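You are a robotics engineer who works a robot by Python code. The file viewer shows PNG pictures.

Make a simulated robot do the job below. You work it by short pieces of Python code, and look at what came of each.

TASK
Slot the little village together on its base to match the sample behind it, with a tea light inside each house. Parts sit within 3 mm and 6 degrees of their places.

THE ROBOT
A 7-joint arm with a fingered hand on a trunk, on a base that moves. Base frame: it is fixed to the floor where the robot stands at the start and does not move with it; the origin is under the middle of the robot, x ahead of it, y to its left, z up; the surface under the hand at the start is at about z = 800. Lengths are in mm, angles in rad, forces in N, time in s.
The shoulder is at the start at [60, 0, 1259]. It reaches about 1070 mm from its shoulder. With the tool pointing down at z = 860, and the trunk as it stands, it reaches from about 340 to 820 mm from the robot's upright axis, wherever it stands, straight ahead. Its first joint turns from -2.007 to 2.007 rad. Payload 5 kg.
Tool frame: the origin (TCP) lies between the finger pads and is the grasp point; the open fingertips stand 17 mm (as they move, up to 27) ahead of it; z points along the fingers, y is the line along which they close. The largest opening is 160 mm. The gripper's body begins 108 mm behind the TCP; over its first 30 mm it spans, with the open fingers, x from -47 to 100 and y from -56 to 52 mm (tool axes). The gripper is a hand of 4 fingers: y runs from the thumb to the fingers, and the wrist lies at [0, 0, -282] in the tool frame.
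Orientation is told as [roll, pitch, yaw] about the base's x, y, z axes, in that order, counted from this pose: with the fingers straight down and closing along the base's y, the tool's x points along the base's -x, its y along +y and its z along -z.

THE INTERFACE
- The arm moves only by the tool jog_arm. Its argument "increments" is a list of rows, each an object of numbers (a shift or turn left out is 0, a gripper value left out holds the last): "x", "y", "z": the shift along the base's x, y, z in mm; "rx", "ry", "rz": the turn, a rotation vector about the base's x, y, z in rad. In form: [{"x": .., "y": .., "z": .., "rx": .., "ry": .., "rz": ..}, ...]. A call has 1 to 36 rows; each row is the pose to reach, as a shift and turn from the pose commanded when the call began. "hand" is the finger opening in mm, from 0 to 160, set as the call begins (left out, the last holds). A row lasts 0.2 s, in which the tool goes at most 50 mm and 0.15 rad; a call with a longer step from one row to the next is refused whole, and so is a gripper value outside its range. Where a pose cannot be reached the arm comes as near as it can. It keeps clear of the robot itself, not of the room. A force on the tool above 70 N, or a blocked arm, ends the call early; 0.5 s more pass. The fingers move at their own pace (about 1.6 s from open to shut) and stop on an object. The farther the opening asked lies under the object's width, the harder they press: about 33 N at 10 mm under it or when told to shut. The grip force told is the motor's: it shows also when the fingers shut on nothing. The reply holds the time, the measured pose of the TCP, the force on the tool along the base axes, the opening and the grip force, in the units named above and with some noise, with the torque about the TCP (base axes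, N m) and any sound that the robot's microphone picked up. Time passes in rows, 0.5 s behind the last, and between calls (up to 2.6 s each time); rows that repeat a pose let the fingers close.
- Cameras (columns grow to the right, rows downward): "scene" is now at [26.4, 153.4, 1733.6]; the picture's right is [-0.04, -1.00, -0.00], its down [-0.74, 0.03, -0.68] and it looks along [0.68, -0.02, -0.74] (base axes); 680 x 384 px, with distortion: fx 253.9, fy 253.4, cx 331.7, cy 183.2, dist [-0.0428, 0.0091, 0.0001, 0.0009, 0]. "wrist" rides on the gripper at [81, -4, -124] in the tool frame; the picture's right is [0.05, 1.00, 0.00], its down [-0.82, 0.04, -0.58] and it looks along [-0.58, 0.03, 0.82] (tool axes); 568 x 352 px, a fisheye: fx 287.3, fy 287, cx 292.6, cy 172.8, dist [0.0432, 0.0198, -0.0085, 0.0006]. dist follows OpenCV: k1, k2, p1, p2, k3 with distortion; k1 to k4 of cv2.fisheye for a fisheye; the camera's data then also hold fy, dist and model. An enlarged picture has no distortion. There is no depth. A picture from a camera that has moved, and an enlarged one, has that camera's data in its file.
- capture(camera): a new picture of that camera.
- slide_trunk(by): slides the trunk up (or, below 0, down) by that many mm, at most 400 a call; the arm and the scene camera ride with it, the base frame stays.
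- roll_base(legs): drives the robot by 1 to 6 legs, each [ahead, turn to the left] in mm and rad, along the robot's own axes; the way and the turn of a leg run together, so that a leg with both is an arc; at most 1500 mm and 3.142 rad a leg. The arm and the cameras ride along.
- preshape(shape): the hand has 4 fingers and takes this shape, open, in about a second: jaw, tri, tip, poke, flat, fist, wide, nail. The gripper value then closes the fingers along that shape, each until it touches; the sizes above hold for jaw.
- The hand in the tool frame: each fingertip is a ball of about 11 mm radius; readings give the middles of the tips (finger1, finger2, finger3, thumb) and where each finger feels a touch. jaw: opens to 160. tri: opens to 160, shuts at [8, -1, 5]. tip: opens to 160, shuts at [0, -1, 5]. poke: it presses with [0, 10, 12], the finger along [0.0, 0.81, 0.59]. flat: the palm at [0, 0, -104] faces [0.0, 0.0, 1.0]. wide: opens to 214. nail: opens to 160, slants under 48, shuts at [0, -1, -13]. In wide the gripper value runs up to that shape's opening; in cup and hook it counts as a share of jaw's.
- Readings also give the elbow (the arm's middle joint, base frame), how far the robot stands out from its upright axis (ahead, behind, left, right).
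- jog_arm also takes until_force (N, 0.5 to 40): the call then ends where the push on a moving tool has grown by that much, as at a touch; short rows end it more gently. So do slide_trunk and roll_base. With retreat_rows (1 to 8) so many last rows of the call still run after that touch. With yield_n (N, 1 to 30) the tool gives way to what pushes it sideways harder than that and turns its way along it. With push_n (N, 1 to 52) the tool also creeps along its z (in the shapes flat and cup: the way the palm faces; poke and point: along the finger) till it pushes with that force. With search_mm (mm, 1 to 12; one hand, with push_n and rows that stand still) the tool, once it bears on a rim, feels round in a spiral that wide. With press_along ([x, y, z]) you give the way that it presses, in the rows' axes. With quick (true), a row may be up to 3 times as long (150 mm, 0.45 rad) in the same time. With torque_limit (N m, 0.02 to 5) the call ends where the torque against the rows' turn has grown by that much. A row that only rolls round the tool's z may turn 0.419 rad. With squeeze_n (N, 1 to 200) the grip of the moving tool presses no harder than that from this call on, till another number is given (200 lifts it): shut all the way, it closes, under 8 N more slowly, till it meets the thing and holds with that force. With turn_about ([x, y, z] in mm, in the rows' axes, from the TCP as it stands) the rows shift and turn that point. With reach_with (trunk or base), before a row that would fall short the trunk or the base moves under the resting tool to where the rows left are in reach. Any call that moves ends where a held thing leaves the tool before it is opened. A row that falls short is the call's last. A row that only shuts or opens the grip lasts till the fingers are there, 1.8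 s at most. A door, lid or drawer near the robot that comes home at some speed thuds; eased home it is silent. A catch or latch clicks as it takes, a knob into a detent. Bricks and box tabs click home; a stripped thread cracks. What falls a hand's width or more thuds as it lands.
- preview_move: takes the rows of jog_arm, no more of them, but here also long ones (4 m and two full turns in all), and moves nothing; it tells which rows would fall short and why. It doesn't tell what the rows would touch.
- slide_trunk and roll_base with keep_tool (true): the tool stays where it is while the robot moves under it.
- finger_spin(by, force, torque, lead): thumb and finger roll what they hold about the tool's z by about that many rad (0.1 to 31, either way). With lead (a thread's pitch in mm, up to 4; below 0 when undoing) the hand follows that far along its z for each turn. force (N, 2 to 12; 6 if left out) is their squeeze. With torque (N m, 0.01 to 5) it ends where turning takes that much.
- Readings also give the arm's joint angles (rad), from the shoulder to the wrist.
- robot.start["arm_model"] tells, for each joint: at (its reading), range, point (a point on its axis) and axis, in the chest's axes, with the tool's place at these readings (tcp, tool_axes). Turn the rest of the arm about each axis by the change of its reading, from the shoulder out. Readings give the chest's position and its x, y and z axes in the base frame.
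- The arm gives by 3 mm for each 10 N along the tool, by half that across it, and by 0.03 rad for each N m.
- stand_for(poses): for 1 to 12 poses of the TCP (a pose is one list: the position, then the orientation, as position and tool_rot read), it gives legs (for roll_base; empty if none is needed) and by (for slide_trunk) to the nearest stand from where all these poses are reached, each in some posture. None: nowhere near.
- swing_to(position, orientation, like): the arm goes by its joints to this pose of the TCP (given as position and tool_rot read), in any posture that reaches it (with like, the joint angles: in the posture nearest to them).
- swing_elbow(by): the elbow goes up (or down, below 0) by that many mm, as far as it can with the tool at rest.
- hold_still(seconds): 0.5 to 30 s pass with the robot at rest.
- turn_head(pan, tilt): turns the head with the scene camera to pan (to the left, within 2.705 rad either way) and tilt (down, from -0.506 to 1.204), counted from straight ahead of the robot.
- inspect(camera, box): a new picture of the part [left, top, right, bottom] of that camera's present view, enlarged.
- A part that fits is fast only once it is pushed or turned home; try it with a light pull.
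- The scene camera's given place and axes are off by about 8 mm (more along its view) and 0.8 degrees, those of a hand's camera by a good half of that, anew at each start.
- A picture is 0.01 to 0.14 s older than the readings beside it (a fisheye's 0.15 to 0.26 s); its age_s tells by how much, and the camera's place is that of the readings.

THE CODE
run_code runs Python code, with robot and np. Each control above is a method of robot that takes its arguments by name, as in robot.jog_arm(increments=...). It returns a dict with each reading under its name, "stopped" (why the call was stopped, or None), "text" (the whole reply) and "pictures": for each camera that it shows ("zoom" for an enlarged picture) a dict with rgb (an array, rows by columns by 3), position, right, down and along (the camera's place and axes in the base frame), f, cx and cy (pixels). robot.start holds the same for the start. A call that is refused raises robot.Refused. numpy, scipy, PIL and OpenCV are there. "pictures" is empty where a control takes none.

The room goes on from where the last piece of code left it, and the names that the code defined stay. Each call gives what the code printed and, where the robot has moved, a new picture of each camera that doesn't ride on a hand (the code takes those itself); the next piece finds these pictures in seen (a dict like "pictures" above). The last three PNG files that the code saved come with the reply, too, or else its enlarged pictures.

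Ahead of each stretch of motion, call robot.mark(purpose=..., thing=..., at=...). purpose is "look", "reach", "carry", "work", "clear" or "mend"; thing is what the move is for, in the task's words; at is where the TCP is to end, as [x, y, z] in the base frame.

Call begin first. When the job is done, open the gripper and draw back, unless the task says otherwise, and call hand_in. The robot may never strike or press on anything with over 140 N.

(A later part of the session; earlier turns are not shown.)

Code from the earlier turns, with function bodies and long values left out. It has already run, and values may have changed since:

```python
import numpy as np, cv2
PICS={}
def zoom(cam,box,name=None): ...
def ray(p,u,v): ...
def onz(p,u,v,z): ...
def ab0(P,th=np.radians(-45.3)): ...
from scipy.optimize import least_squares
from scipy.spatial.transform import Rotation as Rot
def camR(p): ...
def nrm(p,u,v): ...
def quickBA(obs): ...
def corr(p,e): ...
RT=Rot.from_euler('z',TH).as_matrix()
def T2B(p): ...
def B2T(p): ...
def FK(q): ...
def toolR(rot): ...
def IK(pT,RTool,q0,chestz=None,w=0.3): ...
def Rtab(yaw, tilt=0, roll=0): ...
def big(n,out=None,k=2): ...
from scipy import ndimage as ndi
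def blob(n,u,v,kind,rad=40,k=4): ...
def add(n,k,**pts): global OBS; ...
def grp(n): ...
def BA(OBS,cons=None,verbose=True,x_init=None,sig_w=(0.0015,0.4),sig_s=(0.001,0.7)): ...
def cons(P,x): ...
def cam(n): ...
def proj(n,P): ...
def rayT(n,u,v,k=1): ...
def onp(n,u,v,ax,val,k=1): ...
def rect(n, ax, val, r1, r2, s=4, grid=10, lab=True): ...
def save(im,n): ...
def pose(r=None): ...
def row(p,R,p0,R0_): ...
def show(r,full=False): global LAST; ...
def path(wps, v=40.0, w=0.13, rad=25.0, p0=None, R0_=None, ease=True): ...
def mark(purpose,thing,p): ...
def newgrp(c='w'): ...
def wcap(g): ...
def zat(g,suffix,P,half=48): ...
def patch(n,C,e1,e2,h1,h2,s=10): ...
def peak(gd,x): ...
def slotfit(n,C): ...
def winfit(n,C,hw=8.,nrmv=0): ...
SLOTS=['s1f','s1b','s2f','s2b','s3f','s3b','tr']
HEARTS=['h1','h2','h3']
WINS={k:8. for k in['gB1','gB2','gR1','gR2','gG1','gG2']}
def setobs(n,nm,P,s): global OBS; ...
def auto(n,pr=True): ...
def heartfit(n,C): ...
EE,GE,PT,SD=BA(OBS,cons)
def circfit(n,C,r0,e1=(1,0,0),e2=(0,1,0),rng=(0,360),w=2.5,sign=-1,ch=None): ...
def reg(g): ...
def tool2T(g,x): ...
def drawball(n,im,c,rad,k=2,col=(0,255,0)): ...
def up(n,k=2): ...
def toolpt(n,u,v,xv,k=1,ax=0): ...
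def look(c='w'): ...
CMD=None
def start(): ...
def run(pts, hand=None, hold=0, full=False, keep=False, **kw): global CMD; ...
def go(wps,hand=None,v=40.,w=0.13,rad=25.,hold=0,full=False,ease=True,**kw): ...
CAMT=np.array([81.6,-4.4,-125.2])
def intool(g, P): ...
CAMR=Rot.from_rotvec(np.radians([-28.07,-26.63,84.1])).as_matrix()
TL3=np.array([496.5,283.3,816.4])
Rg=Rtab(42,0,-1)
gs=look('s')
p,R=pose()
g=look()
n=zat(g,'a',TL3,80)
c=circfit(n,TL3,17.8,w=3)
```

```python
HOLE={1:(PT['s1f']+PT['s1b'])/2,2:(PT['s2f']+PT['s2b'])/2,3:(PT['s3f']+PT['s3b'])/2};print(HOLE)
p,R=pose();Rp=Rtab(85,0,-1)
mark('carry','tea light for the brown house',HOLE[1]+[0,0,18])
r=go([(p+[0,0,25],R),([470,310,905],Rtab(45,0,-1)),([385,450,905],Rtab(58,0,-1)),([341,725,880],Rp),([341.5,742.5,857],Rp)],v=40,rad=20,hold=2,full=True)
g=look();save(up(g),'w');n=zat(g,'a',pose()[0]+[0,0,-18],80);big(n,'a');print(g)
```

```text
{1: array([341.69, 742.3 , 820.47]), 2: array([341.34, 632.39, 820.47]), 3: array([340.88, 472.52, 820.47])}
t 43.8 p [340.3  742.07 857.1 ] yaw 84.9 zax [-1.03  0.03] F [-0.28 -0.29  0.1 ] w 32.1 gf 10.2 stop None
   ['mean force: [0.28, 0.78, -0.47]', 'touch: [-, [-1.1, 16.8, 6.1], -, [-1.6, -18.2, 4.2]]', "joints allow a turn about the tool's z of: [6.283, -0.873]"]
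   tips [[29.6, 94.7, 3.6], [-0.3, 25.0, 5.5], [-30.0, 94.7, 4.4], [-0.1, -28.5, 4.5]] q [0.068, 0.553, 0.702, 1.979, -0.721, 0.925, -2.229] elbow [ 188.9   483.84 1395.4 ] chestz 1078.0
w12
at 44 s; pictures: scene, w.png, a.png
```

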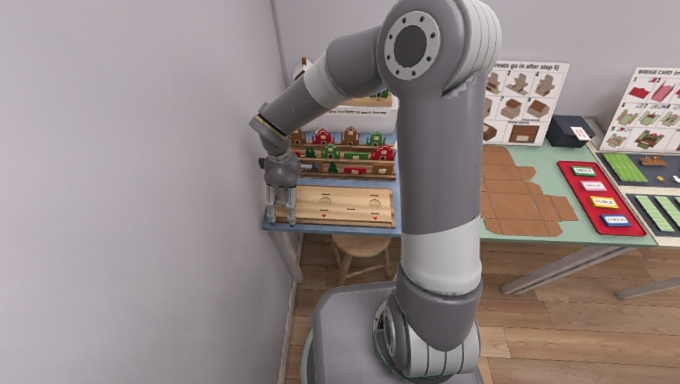

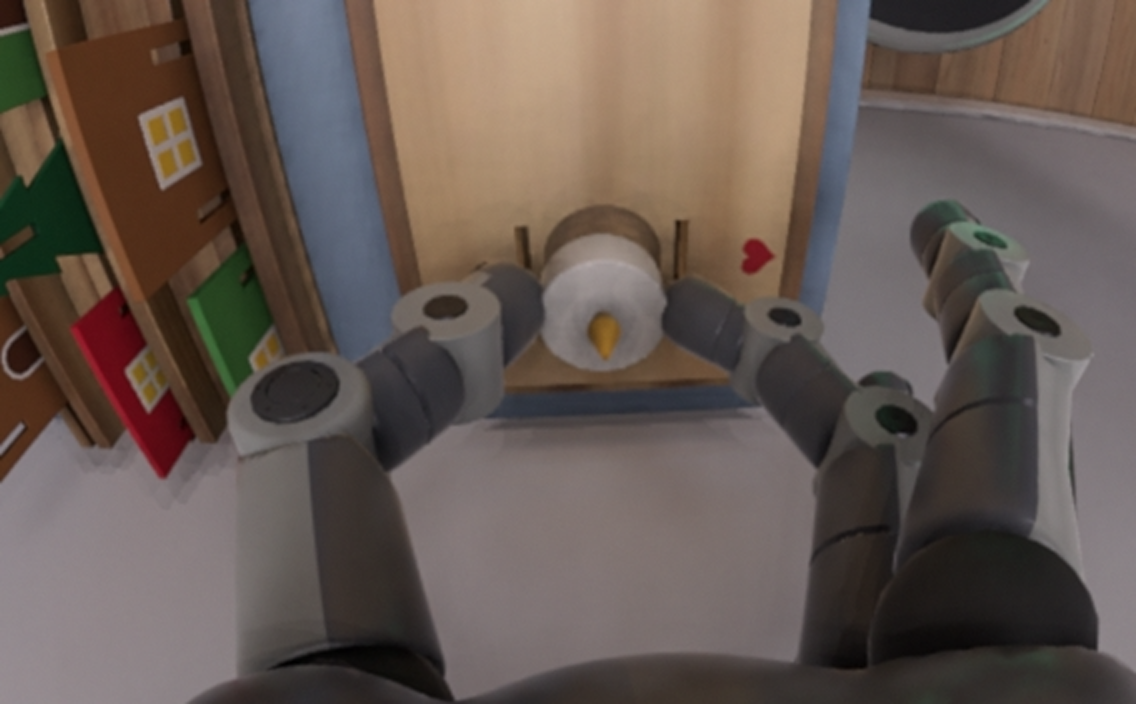

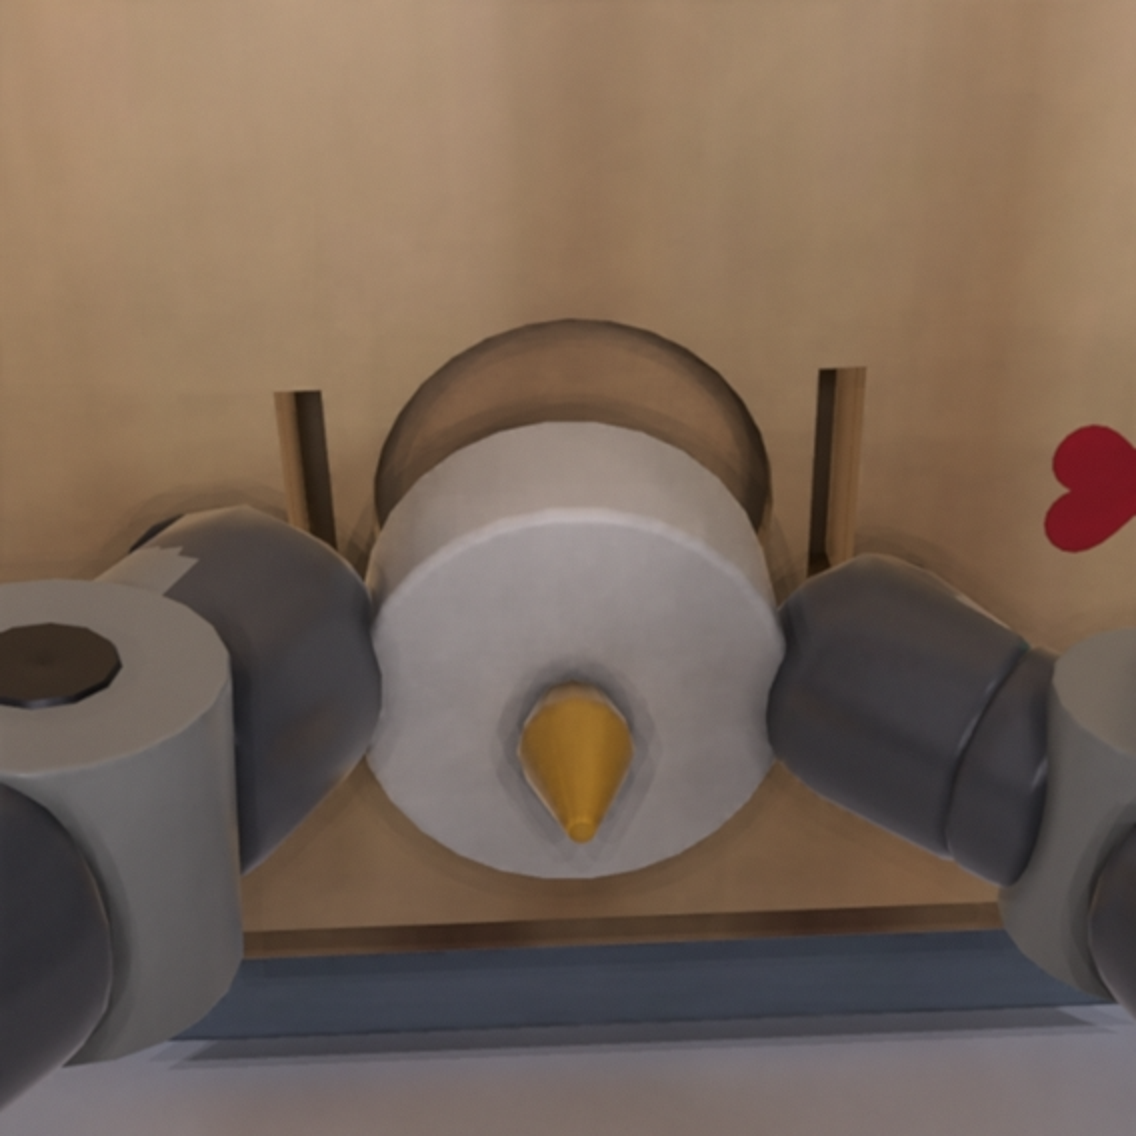

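```python
ZB=float(PT['s1f'][2])
eb=HOLE[1]-HOLE[3];eb[2]=0;eb/=np.linalg.norm(eb);ea=np.array([eb[1],-eb[0],0]);ez=np.array([0,0,1.]);print(ea,eb,np.degrees(np.arctan2(ea[1],ea[0])))
BASE={k:PT[k].copy() for k in SLOTS+HEARTS+['bFL','bFR','bBL','bBR']}
for k in BASE: print(k,((BASE[k]-HOLE[1])@ea).round(2),((BASE[k]-HOLE[1])@eb).round(2),end=' | ')
for k in HOLE: print(circfit('s4_a' if k<3 else 's4_a2',HOLE[k],19,sign=1,w=1.5,rng=(-80,80)),circfit('s3_a',HOLE[k],19,sign=1,w=1.5))
print(circfit('w3_b',HOLE[3],19,sign=1,w=1.5,rng=(10,170)))
def base_edges(skip=()):
    E=[]
    for k in SLOTS:
        if k in skip: continue
        for sg in(-1,1):
            for x in np.arange(-12,12.1,1.5): E.append((BASE[k]+x*eb+sg*2.14*ea,sg*ea,1.))
            for y in(-1.2,-.6,0,.6,1.2): E.append((BASE[k]+sg*13.29*eb+y*ea,sg*eb,1.5))
    for k in HOLE:
        if k in skip: continue
        for th in np.radians(np.arange(0,360,5)):
            nn=np.cos(th)*ea+np.sin(th)*eb;E.append((HOLE[k]+RH*nn,nn,.5))
    return E
RH=18.95
def sample(n,P,N,w,st=.04):
    s=np.arange(-w,w+1e-6,st);Q=P[:,None]+s[None,:,None]*N[:,None];R,t,p=cam(n);uv=proj(n,Q).astype(np.float32);Hh,Wd=p['rgb'].shape[:2]
    ok=(uv.min((1,2))>1)&(uv[...,0].max(1)<Wd-2)&(uv[...,1].max(1)<Hh-2)&((P-t)@R[:,2]>10)
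    uv=np.clip(uv,-5,2000);im=cv2.remap(p['rgb'].astype(np.float32),uv[...,0],uv[...,1],cv2.INTER_CUBIC)
    ppm=np.linalg.norm(uv[:,-1]-uv[:,0],axis=1)/(2*w)
    return im,s,ok,ppm
def pics(g): return [n for n in PICS if n.startswith(g+'_')]
def register(g,skip=(),extra=None,ws=(3.,1.5,.8),sig=(0.004,1.5),pr=True,use=None):
    E=base_edges(skip);P=np.array([e[0] for e in E]);N=np.array([e[1] for e in E]);Wt=np.array([e[2] for e in E])
    GE[g]=np.zeros(6);e0=EE[6:12] if g[0]=='w' else EE[:6];Rs=RT.T@camR(PICS[g]);ts=B2T(PICS[g]['position'])
    hs=[]
    for n in (use or pics(g)):
        for k in HEARTS:
            f=heartfit(n,BASE[k])
            if f is not None: hs.append((nrm(PICS[n],*proj(n,f[0])),BASE[k]))
    for w in ws:
        M=[]
        for n in (use or pics(g)):
            im,s,ok,ppm=sample(n,P,N,w+1.2)
            for i in np.nonzero(ok&(ppm>1.2))[0]:
                G=ndi.gaussian_filter1d(np.log(im[i].sum(1).clip(20)),1.5);gd=np.gradient(G);m=np.abs(s)<=w
                o=im[i][np.clip(np.nonzero(m)[0]+22,0,len(s)-1)];good=(o[:,0]>105)&(o[:,1]>.66*o[:,0])&(o[:,1]<.9*o[:,0])&(o[:,2]<.74*o[:,0])&(o[:,2]>.42*o[:,0])&(o[:,0]>.8*im[i][:,0].max())
                gl=np.gradient(ndi.gaussian_filter1d(im[i].sum(1),1.5))[m]*good
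                if gl.max()<1.5*min(1,ppm[i]/6): continue
                e,q=peak(gl,s[m]);j=np.argmin(np.abs(s-e));ins=im[i][max(j-14,0)]
                if ins[2]>.75*ins[0] or ins[0]>.88*im[i][min(j+20,len(s)-1),0]: continue
                M.append((nrm(PICS[n],*proj(n,P[i]+e*N[i])),i,min(1,ppm[i]/6)))
        if len(M)<5: print('too few');return
        C=np.array([m[0] for m in M]);I=np.array([m[1] for m in M]);W_=np.array([m[2] for m in M])*Wt[I]
        def res(x):
            e=e0+x;R=Rs@Rot.from_rotvec(e[:3]).as_matrix();t=ts+Rs@e[3:];D=C@R.T;Q=t+D*((ZB-t[2])/D[:,2])[:,None]
            r=((Q-P[I])*N[I]).sum(1)*W_/0.15;r=np.sign(r)*np.sqrt(np.log1p(r**2)) if w<2 else np.sign(r)*np.sqrt(4*np.log1p(r**2/4))*.5
            out=[r,x[:3]/sig[0],x[3:]/sig[1]]
            for c,Hp in hs: dd=R@c;out.append(((t+dd*(ZB-t[2])/dd[2])-Hp)[:2]/0.08)
            for c,Hp,sg in (extra or []): dd=R@c;v=Hp-t;out.append((v-dd*(v@dd))/sg)
            return np.concatenate(out)
        s_=least_squares(res,GE[g],x_scale=[.003]*3+[1]*3);GE[g]=s_.x
    rr=np.abs(s_.fun[:len(M)]);cov=np.linalg.inv(s_.jac.T@s_.jac)
    if pr: print(g,'n',len(M),'inl',int((rr<1).sum()),'hearts',len(hs),'rot',np.degrees(Rs@GE[g][:3]),'tr',Rs@GE[g][3:],'sd',np.degrees(np.sqrt(np.diag(cov))[:3]),np.sqrt(np.diag(cov))[3:])
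def overlay(n,Ps,k=2,col=(0,255,0),im=None,r=1):
    im=up(n,k) if im is None else im
    for u in proj(n,np.array(Ps)).reshape(-1,2):
        if np.all(np.abs(u)<5000): cv2.circle(im,tuple(np.round((u+.5)*k-.5).astype(int).tolist()),r,col,-1)
    return im
def winextra(g,keys):
    out=[]
    for k in keys:
        n=zat(g,'x'+k,PT[k],55);f=winfit(n,PT[k],WINS[k])
        if f is not None: out.append((nrm(PICS[n],*proj(n,f[0])),PT[k],0.25))
    return out
zat('w12','b',BASE['h1'],60)
register('w12',extra=winextra('w12',['wB1']))
save(overlay('w12_a',[e[0] for e in base_edges()]),'a')
```

```text
[ 1. -0.  0.] [0. 1. 0.] -0.1722513871659318
s1f -25.0 0.03 | s1b 25.0 -0.03 | s2f -30.04 -109.89 | s2b 30.0 -109.92 | s3f -33.99 -269.74 | s3b 33.99 -269.82 | tr -21.97 -193.86 | h1 -50.12 0.07 | h2 -50.12 -109.82 | h3 -50.1 -269.75 | bFL -60.22 49.34 | bFR -60.18 -319.31 | bBL 59.86 49.99 | bBR 59.84 -319.86 | (array([341.78, 742.28, 820.47]), np.float64(19.02078840601062), np.float64(0.03863695338412221)) (array([341.66, 742.31, 820.47]), np.float64(19.07676371885022), np.float64(0.03698220194392121))
(array([341.37, 632.44, 820.47]), np.float64(19.042344676582264), np.float64(0.04567953690925641)) (array([341.3 , 632.44, 820.47]), np.float64(19.073197843371464), np.float64(0.042874553740290366))
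(array([340.86, 472.47, 820.47]), np.float64(19.11579306399697), np.float64(0.03987009175209444)) (array([340.78, 472.6 , 820.47]), np.float64(19.086249055145753), np.float64(0.04918315083690672))
(array([340.9 , 472.4 , 820.47]), np.float64(19.09233247169876), np.float64(0.026527576733027303))
w12 n 114 inl 111 hearts 0 rot [-0.07 -0.07 -0.03] tr [ 2.16 -1.22  0.69] sd [0.19 0.16 0.07] [0.53 0.57 0.21]
at 44 s; pictures: a.png
```

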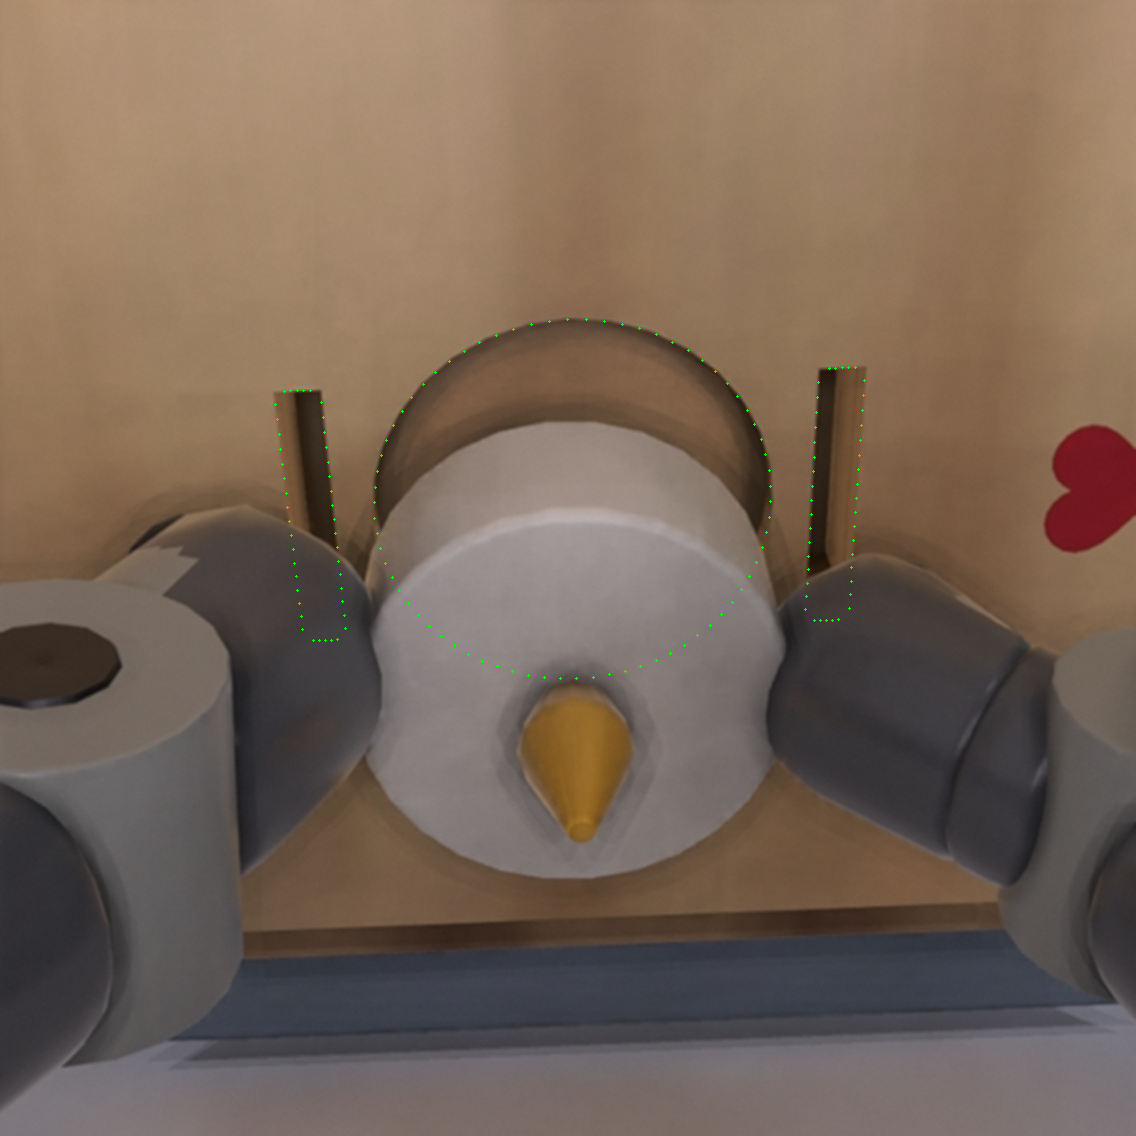

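```python
RH=19.07
def tealight(n,C,r0=17.77):
    # top circle with known radius -> 3D centre
    c,rr,e=circfit(n,C,r0,w=3,sign=0);R,t,_=cam(n);c=t+(c-t)*r0/rr
    c,rr,e=circfit(n,c,r0,w=1,sign=0);return t+(c-t)*r0/rr,e
def tcp_true(g):
    # TCP pose in the registered frame, from the camera's corrected pose
    R,t,_=cam(g);e=EE[6:12];Rc=R@Rot.from_rotvec(e[:3]).as_matrix().T;Rt=Rc@CAMR.T;return t-Rc@e[3:]-Rt@CAMT,Rt
pt,Rt=tcp_true('w12');c,e=tealight('w12_a',pt+Rt@[-2.5,-.7,2]);print(c,e,(c-pt)@Rt,pt,pose()[0])
cb=circfit('w12_a',c-[0,0,18],17.77,rng=(215,325),w=1.5,sign=0);print('bottom',cb, c-[0,0,18]+(cb[1]-17.77)*0)
print('near bottom edge b',cb[0][1]-cb[1],'expected',c[1]-17.77)
dlt=HOLE[1]+[0,0,18+2.5]-c;print(dlt)
p,R=pose()
r=go([(p+dlt,R)],v=10,rad=4,hold=2)
g=look();n=zat(g,'a',pose()[0]+[0,0,-14],80);zat(g,'b',BASE['h1'],60);register(g,extra=winextra(g,['wB1']))
pt,Rt=tcp_true(g);c,e=tealight(n,pt+Rt@[-2.5,-.7,2]);print(c,e,c-HOLE[1],pt);save(overlay(n,[e[0] for e in base_edges()]),'a')
```

```text
[342.9  742.97 854.08] 0.061271660091835045 [-2.97 -0.65  2.11] [342.02 740.06 856.21] [340.3  742.07 857.1 ]
bottom (array([342.88, 744.24, 836.08]), np.float64(18.09997039682071), np.float64(0.02386868642367901)) [342.9  742.97 836.08]
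near bottom edge b 726.1402629048641 expected 725.1968330102023
[ -1.21  -0.67 -13.12]
t 44.9 p [338.82 741.28 843.9 ] yaw 84.9 zax [-1.02  0.15] F [-0.56 -0.15 -0.5 ] w 32.1 gf 9.6 stop None
   ['mean force: [-0.03, -0.04, 0.13]', 'touch: [-, [-1.6, 16.6, 5.8], -, [-0.6, -17.8, 4.0]]', "joints allow a turn about the tool's z of: [6.283, -1.047]"]
w13 n 68 inl 67 hearts 1 rot [-0.2  -0.15  0.01] tr [ 1.28 -2.5   0.74] sd [0.19 0.14 0.06] [0.43 0.54 0.21]
[340.84 742.8  841.27] 0.05393533065617184 [-0.85  0.5  20.8 ] [339.98 739.76 843.55]
at 45 s; pictures: scene, a.png
```

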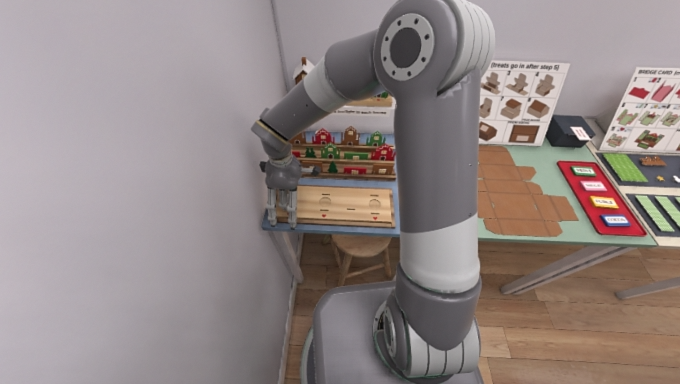

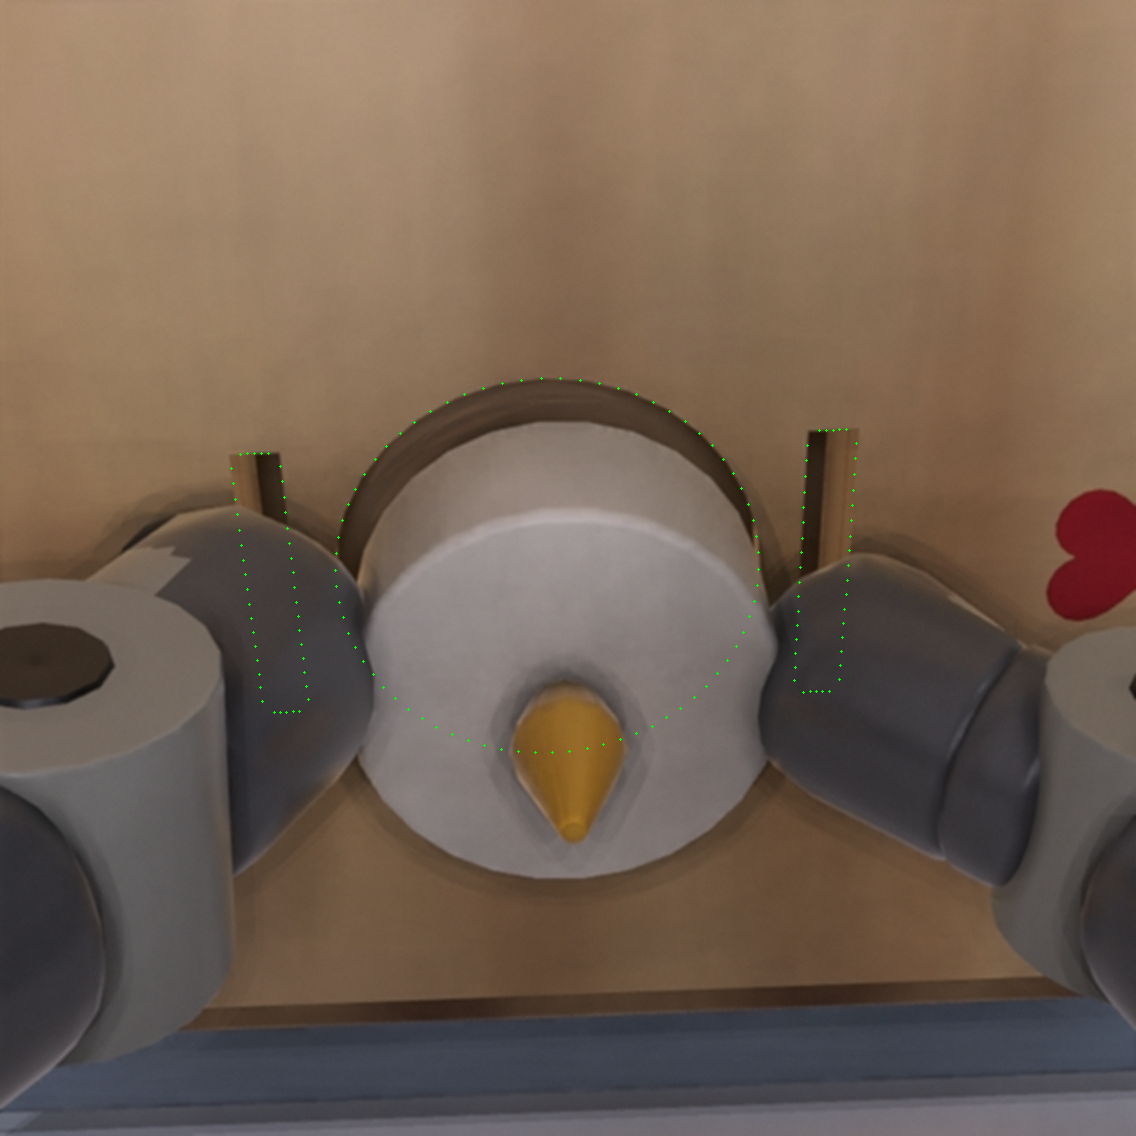

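```python
p,R=pose();q=p+[.85,-.7,0]
r=go([(q+[0,0,-2],R),(q+[0,0,-9],R)],v=1.5,ease=False,until_force=3,keep=True)
g=look();n=zat(g,'a',pose()[0]+[0,0,-14],80);zat(g,'b',BASE['h1'],60);register(g,extra=winextra(g,['wB1']))
pt,Rt=tcp_true(g);c,e=tealight(n,pt+Rt@[-2.5,-.7,2]);print(c,e,c-HOLE[1],pt);big(n,'a')
```

```text
t 46.4 p [339.81 741.99 840.7 ] yaw 84.9 zax [-0.91  0.14] F [0.92 0.08 0.9 ] w 32.0 gf 10.0 stop stopped in row 5: the force on the tool changed by as much as was asked; the commanded pose now lies on the row's line, as far along as the tool got
   ['touch: [-, [-0.8, 16.2, 6.0], -, [0.0, -20.6, 5.3]]', "joints allow a turn about the tool's z of: [6.283, -1.047]", "stopped in row 5: the force on the tool changed by as much as was asked; the commanded pose now lies on the row's line, as far along as the tool got"]
w14 n 61 inl 61 hearts 1 rot [-0.13 -0.13 -0.14] tr [ 1.49 -2.07  1.28] sd [0.19 0.14 0.06] [0.43 0.53 0.22]
[341.87 742.66 838.21] 0.05642536853233082 [ 0.18  0.37 17.75] [341.06 739.62 840.51]
at 46 s; pictures: scene, a.png
```

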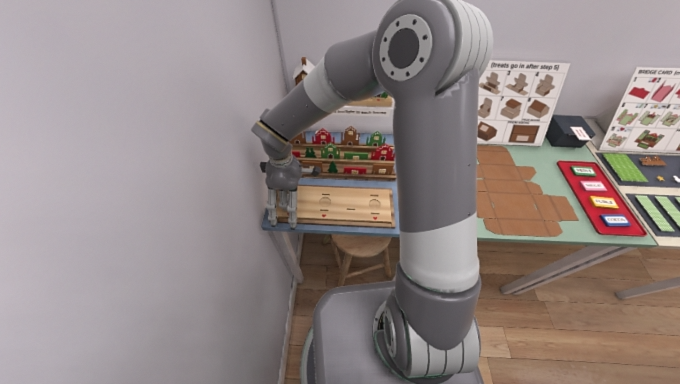

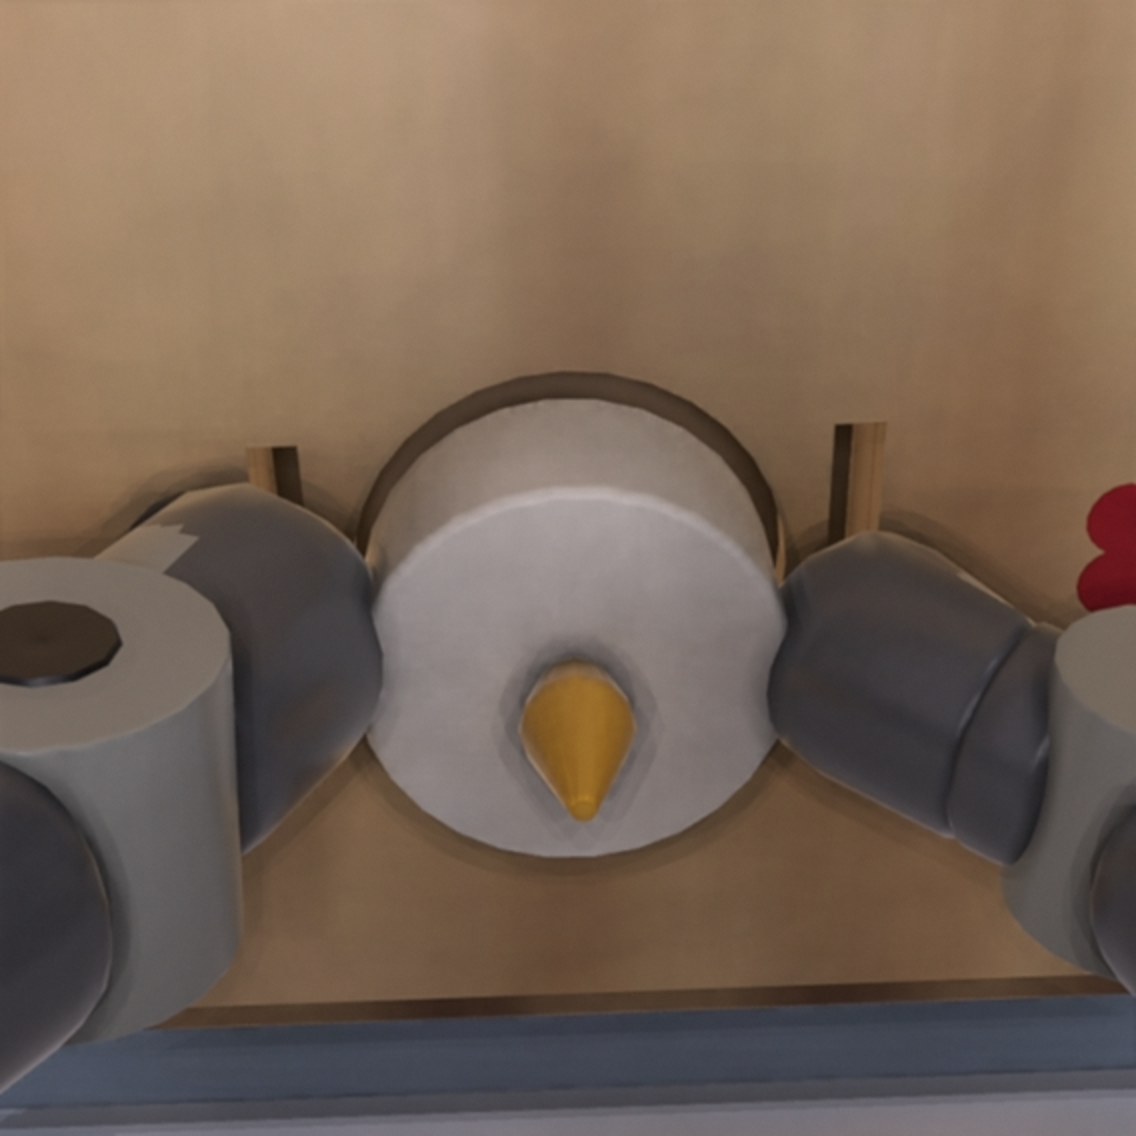

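```python
p,R=pose()
r=run([(p+[0,-.9,0],R),(p+[0,-.9,-.6],R)],keep=True,full=True)
mark('clear','tea light in the brown house',p+[0,0,5])
p,R=start()
r=run([(p+[0,0,.5],R),(p+[0,0,1],R),(p+[0,0,3],R),(p+[0,0,6],R)],hand=48,hold=1,full=True)
g=look();n=zat(g,'a',pose()[0]+[0,0,-14],80);zat(g,'b',BASE['h1'],60);register(g,extra=winextra(g,['wB1']))
pt,Rt=tcp_true(g);c,e=tealight(n,HOLE[1]+[0,0,15]);print(c,e,c-HOLE[1],pt);big(n,'a')
```

```text
t 46.9 p [340.73 741.79 840.6 ] yaw 85.1 zax [-0.78  0.3 ] F [-1.14  1.26  4.3 ] w 32.0 gf 10.0 stop None
   ['touch: [-, [-0.9, 17.5, 6.0], -, [0.1, -21.6, 9.3]]', "joints allow a turn about the tool's z of: [6.283, -1.047]"]
   tips [[29.6, 94.7, 3.6], [-0.3, 25.0, 5.5], [-30.0, 94.7, 4.4], [-0.1, -28.5, 4.5]] q [0.056, 0.578, 0.682, 1.991, -0.735, 0.881, -2.199] elbow [ 193.04  486.78 1388.5 ] chestz 1078.0
t 48.9 p [340.88 740.23 847.1 ] yaw 84.9 zax [-1.02  0.21] F [-0.28 -0.57 -0.4 ] w 49.6 gf 0.0 stop None
   ["joints allow a turn about the tool's z of: [6.283, -1.047]"]
   tips [[29.5, 125.0, -14.8], [-0.3, 34.6, 6.2], [-30.4, 124.9, -14.5], [-0.4, -37.1, 3.3]] q [0.063, 0.567, 0.691, 1.991, -0.728, 0.895, -2.211] elbow [ 189.79  486.18 1388.4 ] chestz 1078.0
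w15 n 107 inl 103 hearts 0 rot [-0.33 -0.05 -0.04] tr [ 1.71 -1.5  -1.34] sd [0.14 0.15 0.05] [0.48 0.43 0.15]
[341.58 742.26 834.23] 0.03940312654433775 [-0.11 -0.04 13.76] [341.48 738.05 844.58]
at 49 s; pictures: scene, a.png
```

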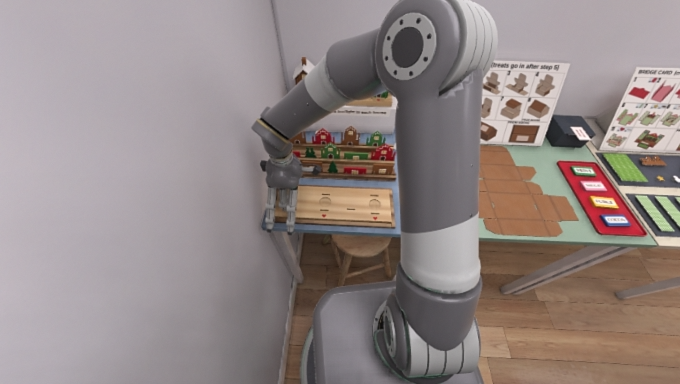

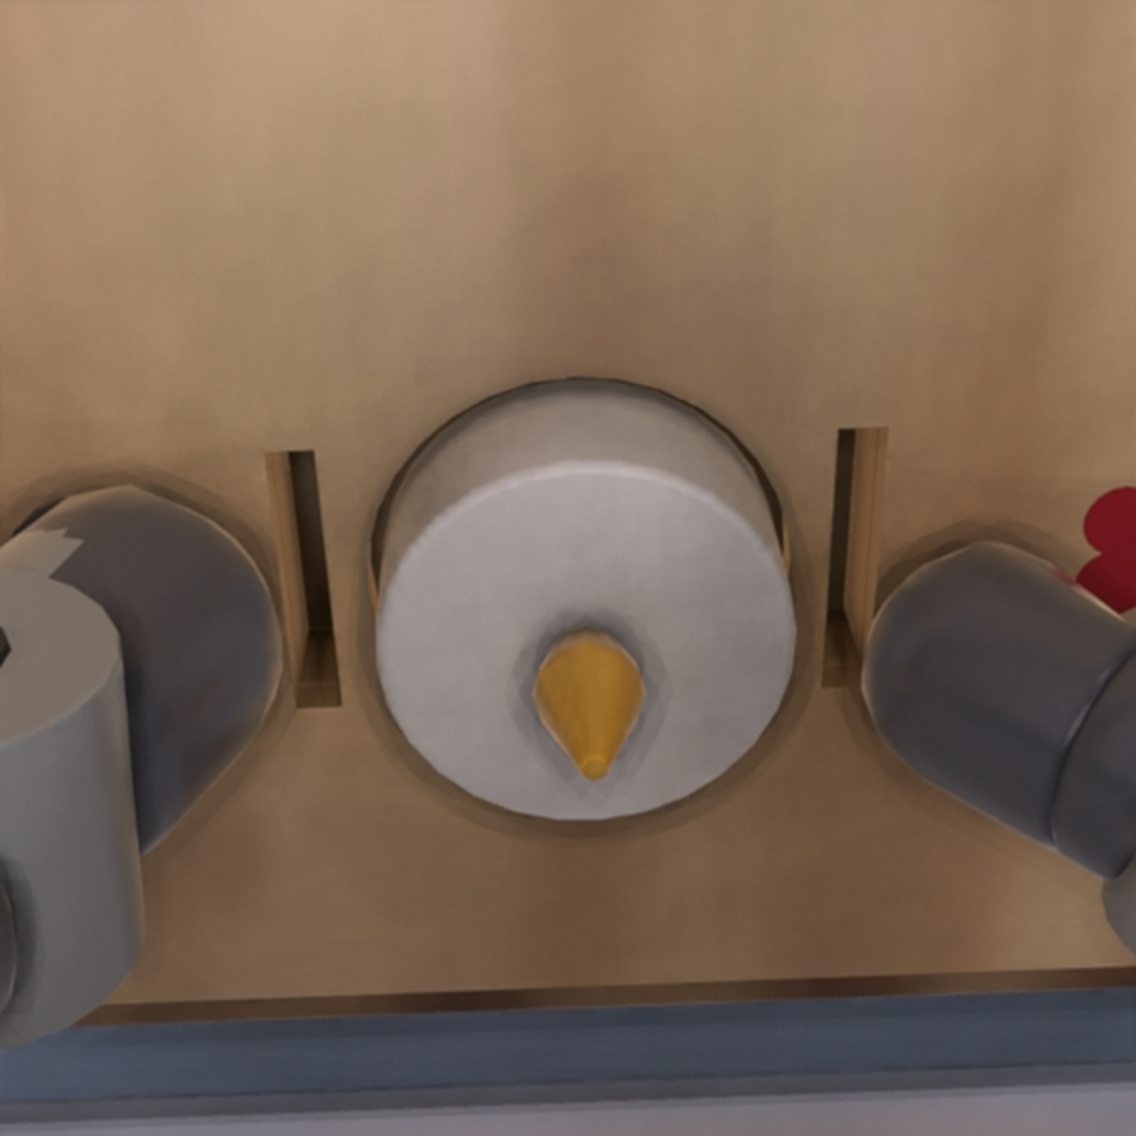

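```python
p,R=pose()
mark('clear','tea light in the brown house',p+[0,0,40])
G1=PT['gB1']+[2,0,0];Rg=Rtab(90,0,-2)
mark('reach','brown gable',[G1[0],G1[1],906])
r=go([(p+[0,0,45],R),([400,745,935],Rtab(87,0,-1.5)),([560,754,955],Rg),([G1[0]-1.5,G1[1],950],Rg)],v=40,rad=20,hold=0)
r=go([([G1[0]-1.5,G1[1],943],Rg)],hand=24,v=3,ease=False,hold=2,full=True)
g=look();save(up(g),'w');n=zat(g,'a',[G1[0],G1[1],890],80);big(n,'a');print(g)
gs=look('s');n=zat(gs,'a',[560,750,930],57);big(n,'b')
```

```text
t 51.2 p [595.49 760.63 949.2 ] yaw 90.4 zax [-1.95 -0.24] F [ 0.84  0.86 -0.6 ] w 49.8 gf 0.1 stop None
   ["joints allow a turn about the tool's z of: [6.283, 0.0]"]
t 52.7 p [594.27 753.69 942.7 ] yaw 90.0 zax [-1.95  0.23] F [-0.71  0.42 -0.6 ] w 23.4 gf 0.0 stop None
   ['mean force: [-0.08, -0.1, -0.21]', "joints allow a turn about the tool's z of: [6.283, 0.0]"]
   tips [[29.6, 124.1, -13.6], [-0.6, 21.3, 6.3], [-30.9, 124.6, -14.0], [0.0, -23.7, 4.5]] q [-0.04, 0.953, 0.572, 0.944, -0.939, 1.646, -2.972] elbow [ 288.46  524.81 1277.7 ] chestz 1078.0
w16
at 53 s; pictures: scene, w.png, a.png, b.png
```

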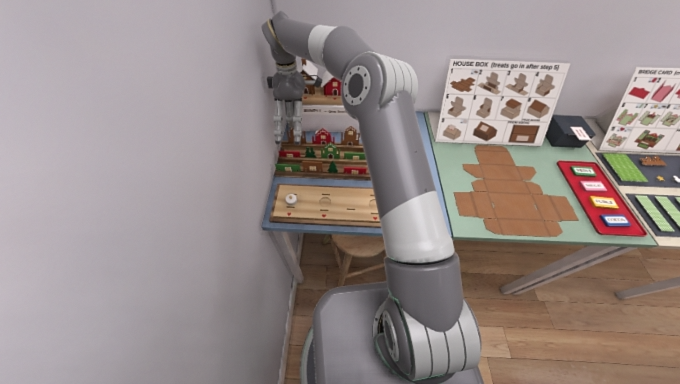

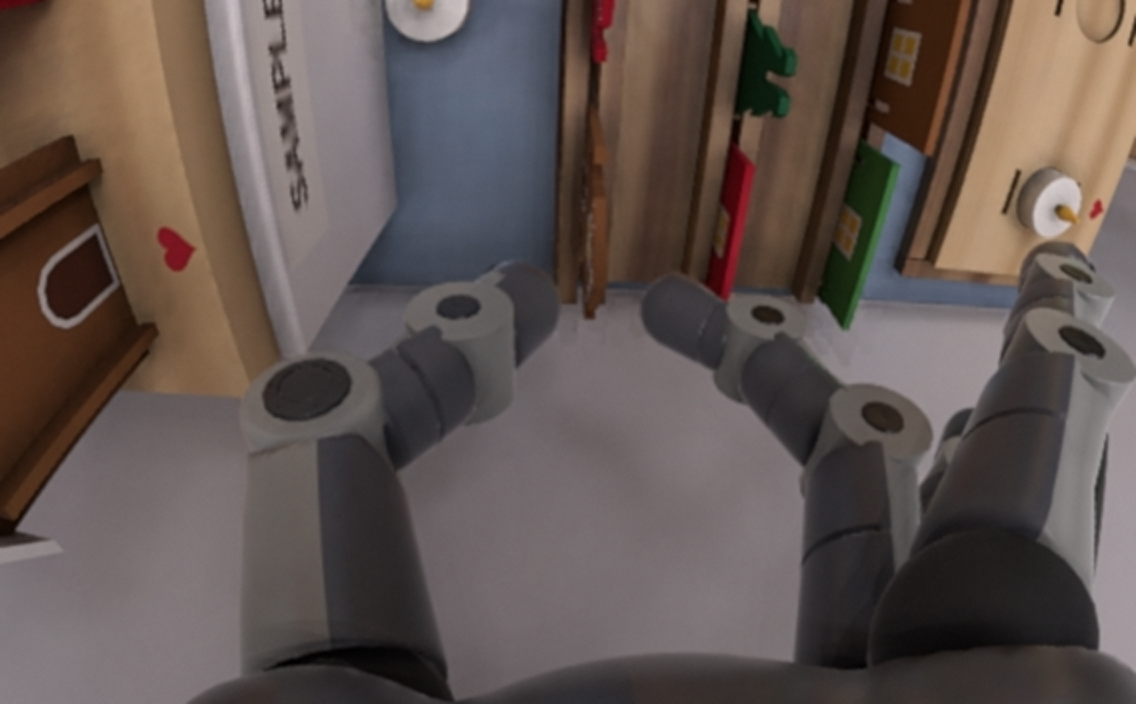

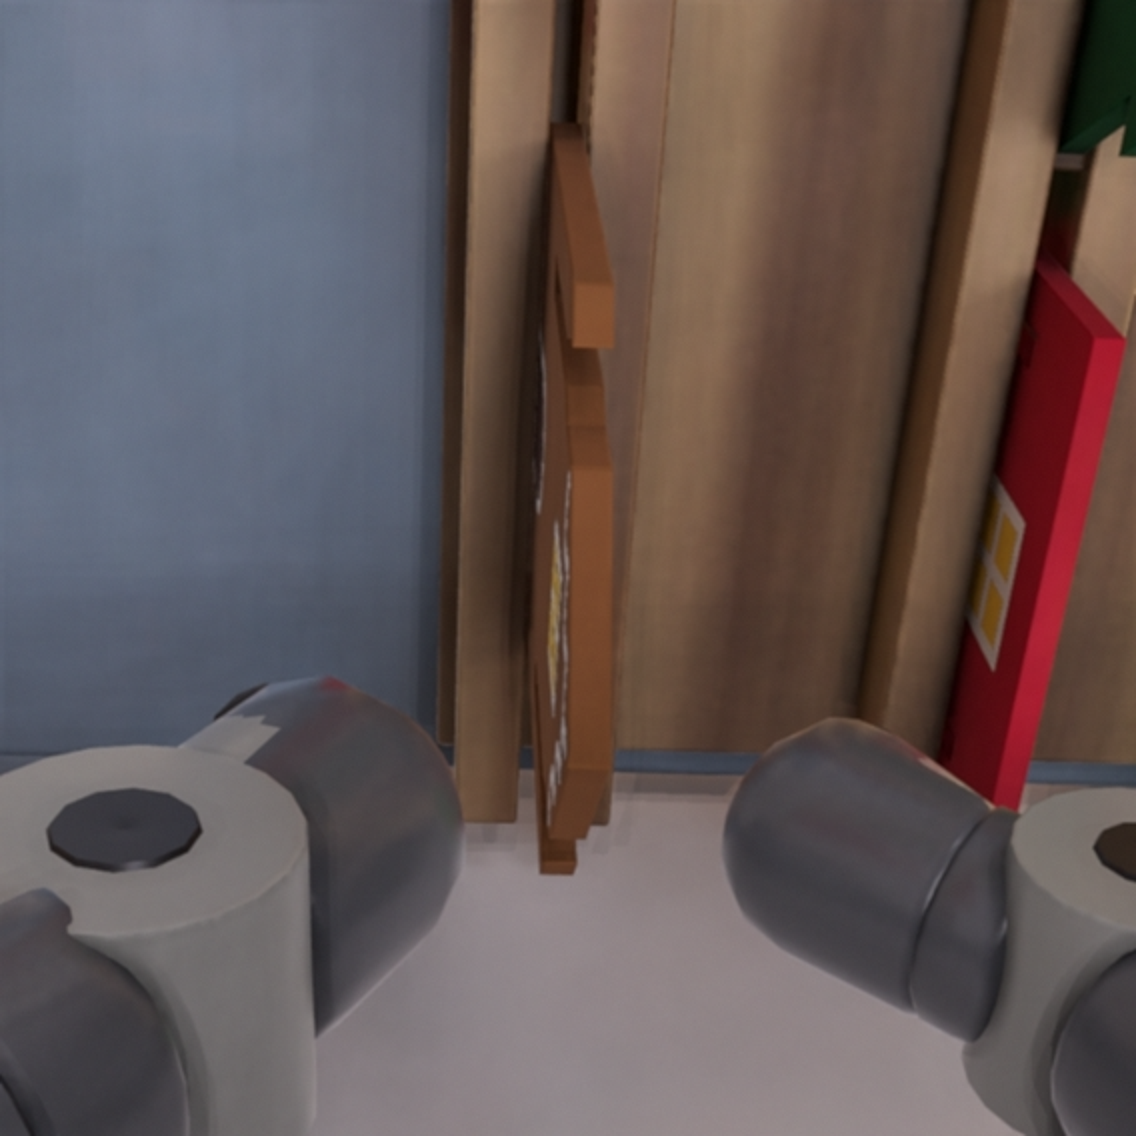

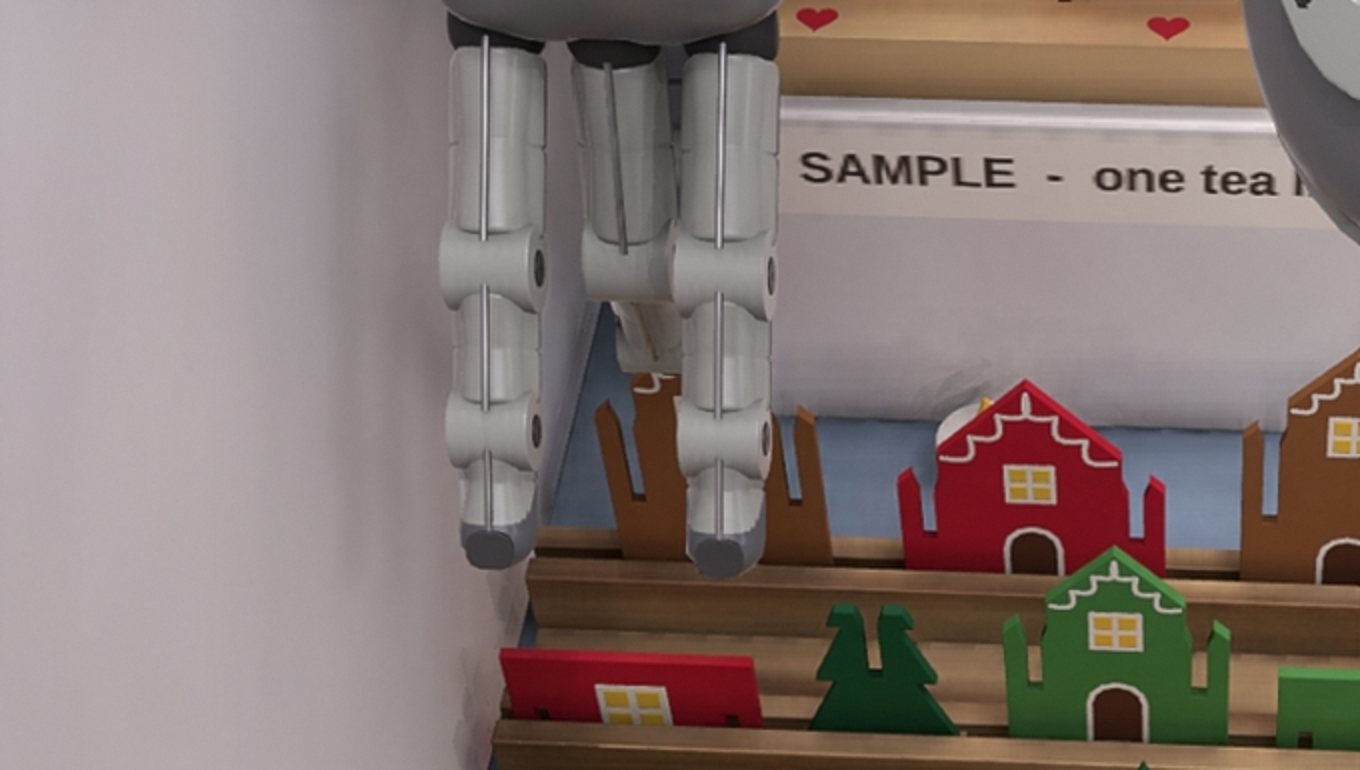

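```python
from matplotlib.path import Path as MPath
```

```text
Traceback (most recent call last):
  File "code41", line 2, in <module>
    from matplotlib.path import Path as MPath
ModuleNotFoundError: No module named 'matplotlib'
at 53 s; pictures: none, as the robot has not moved
```

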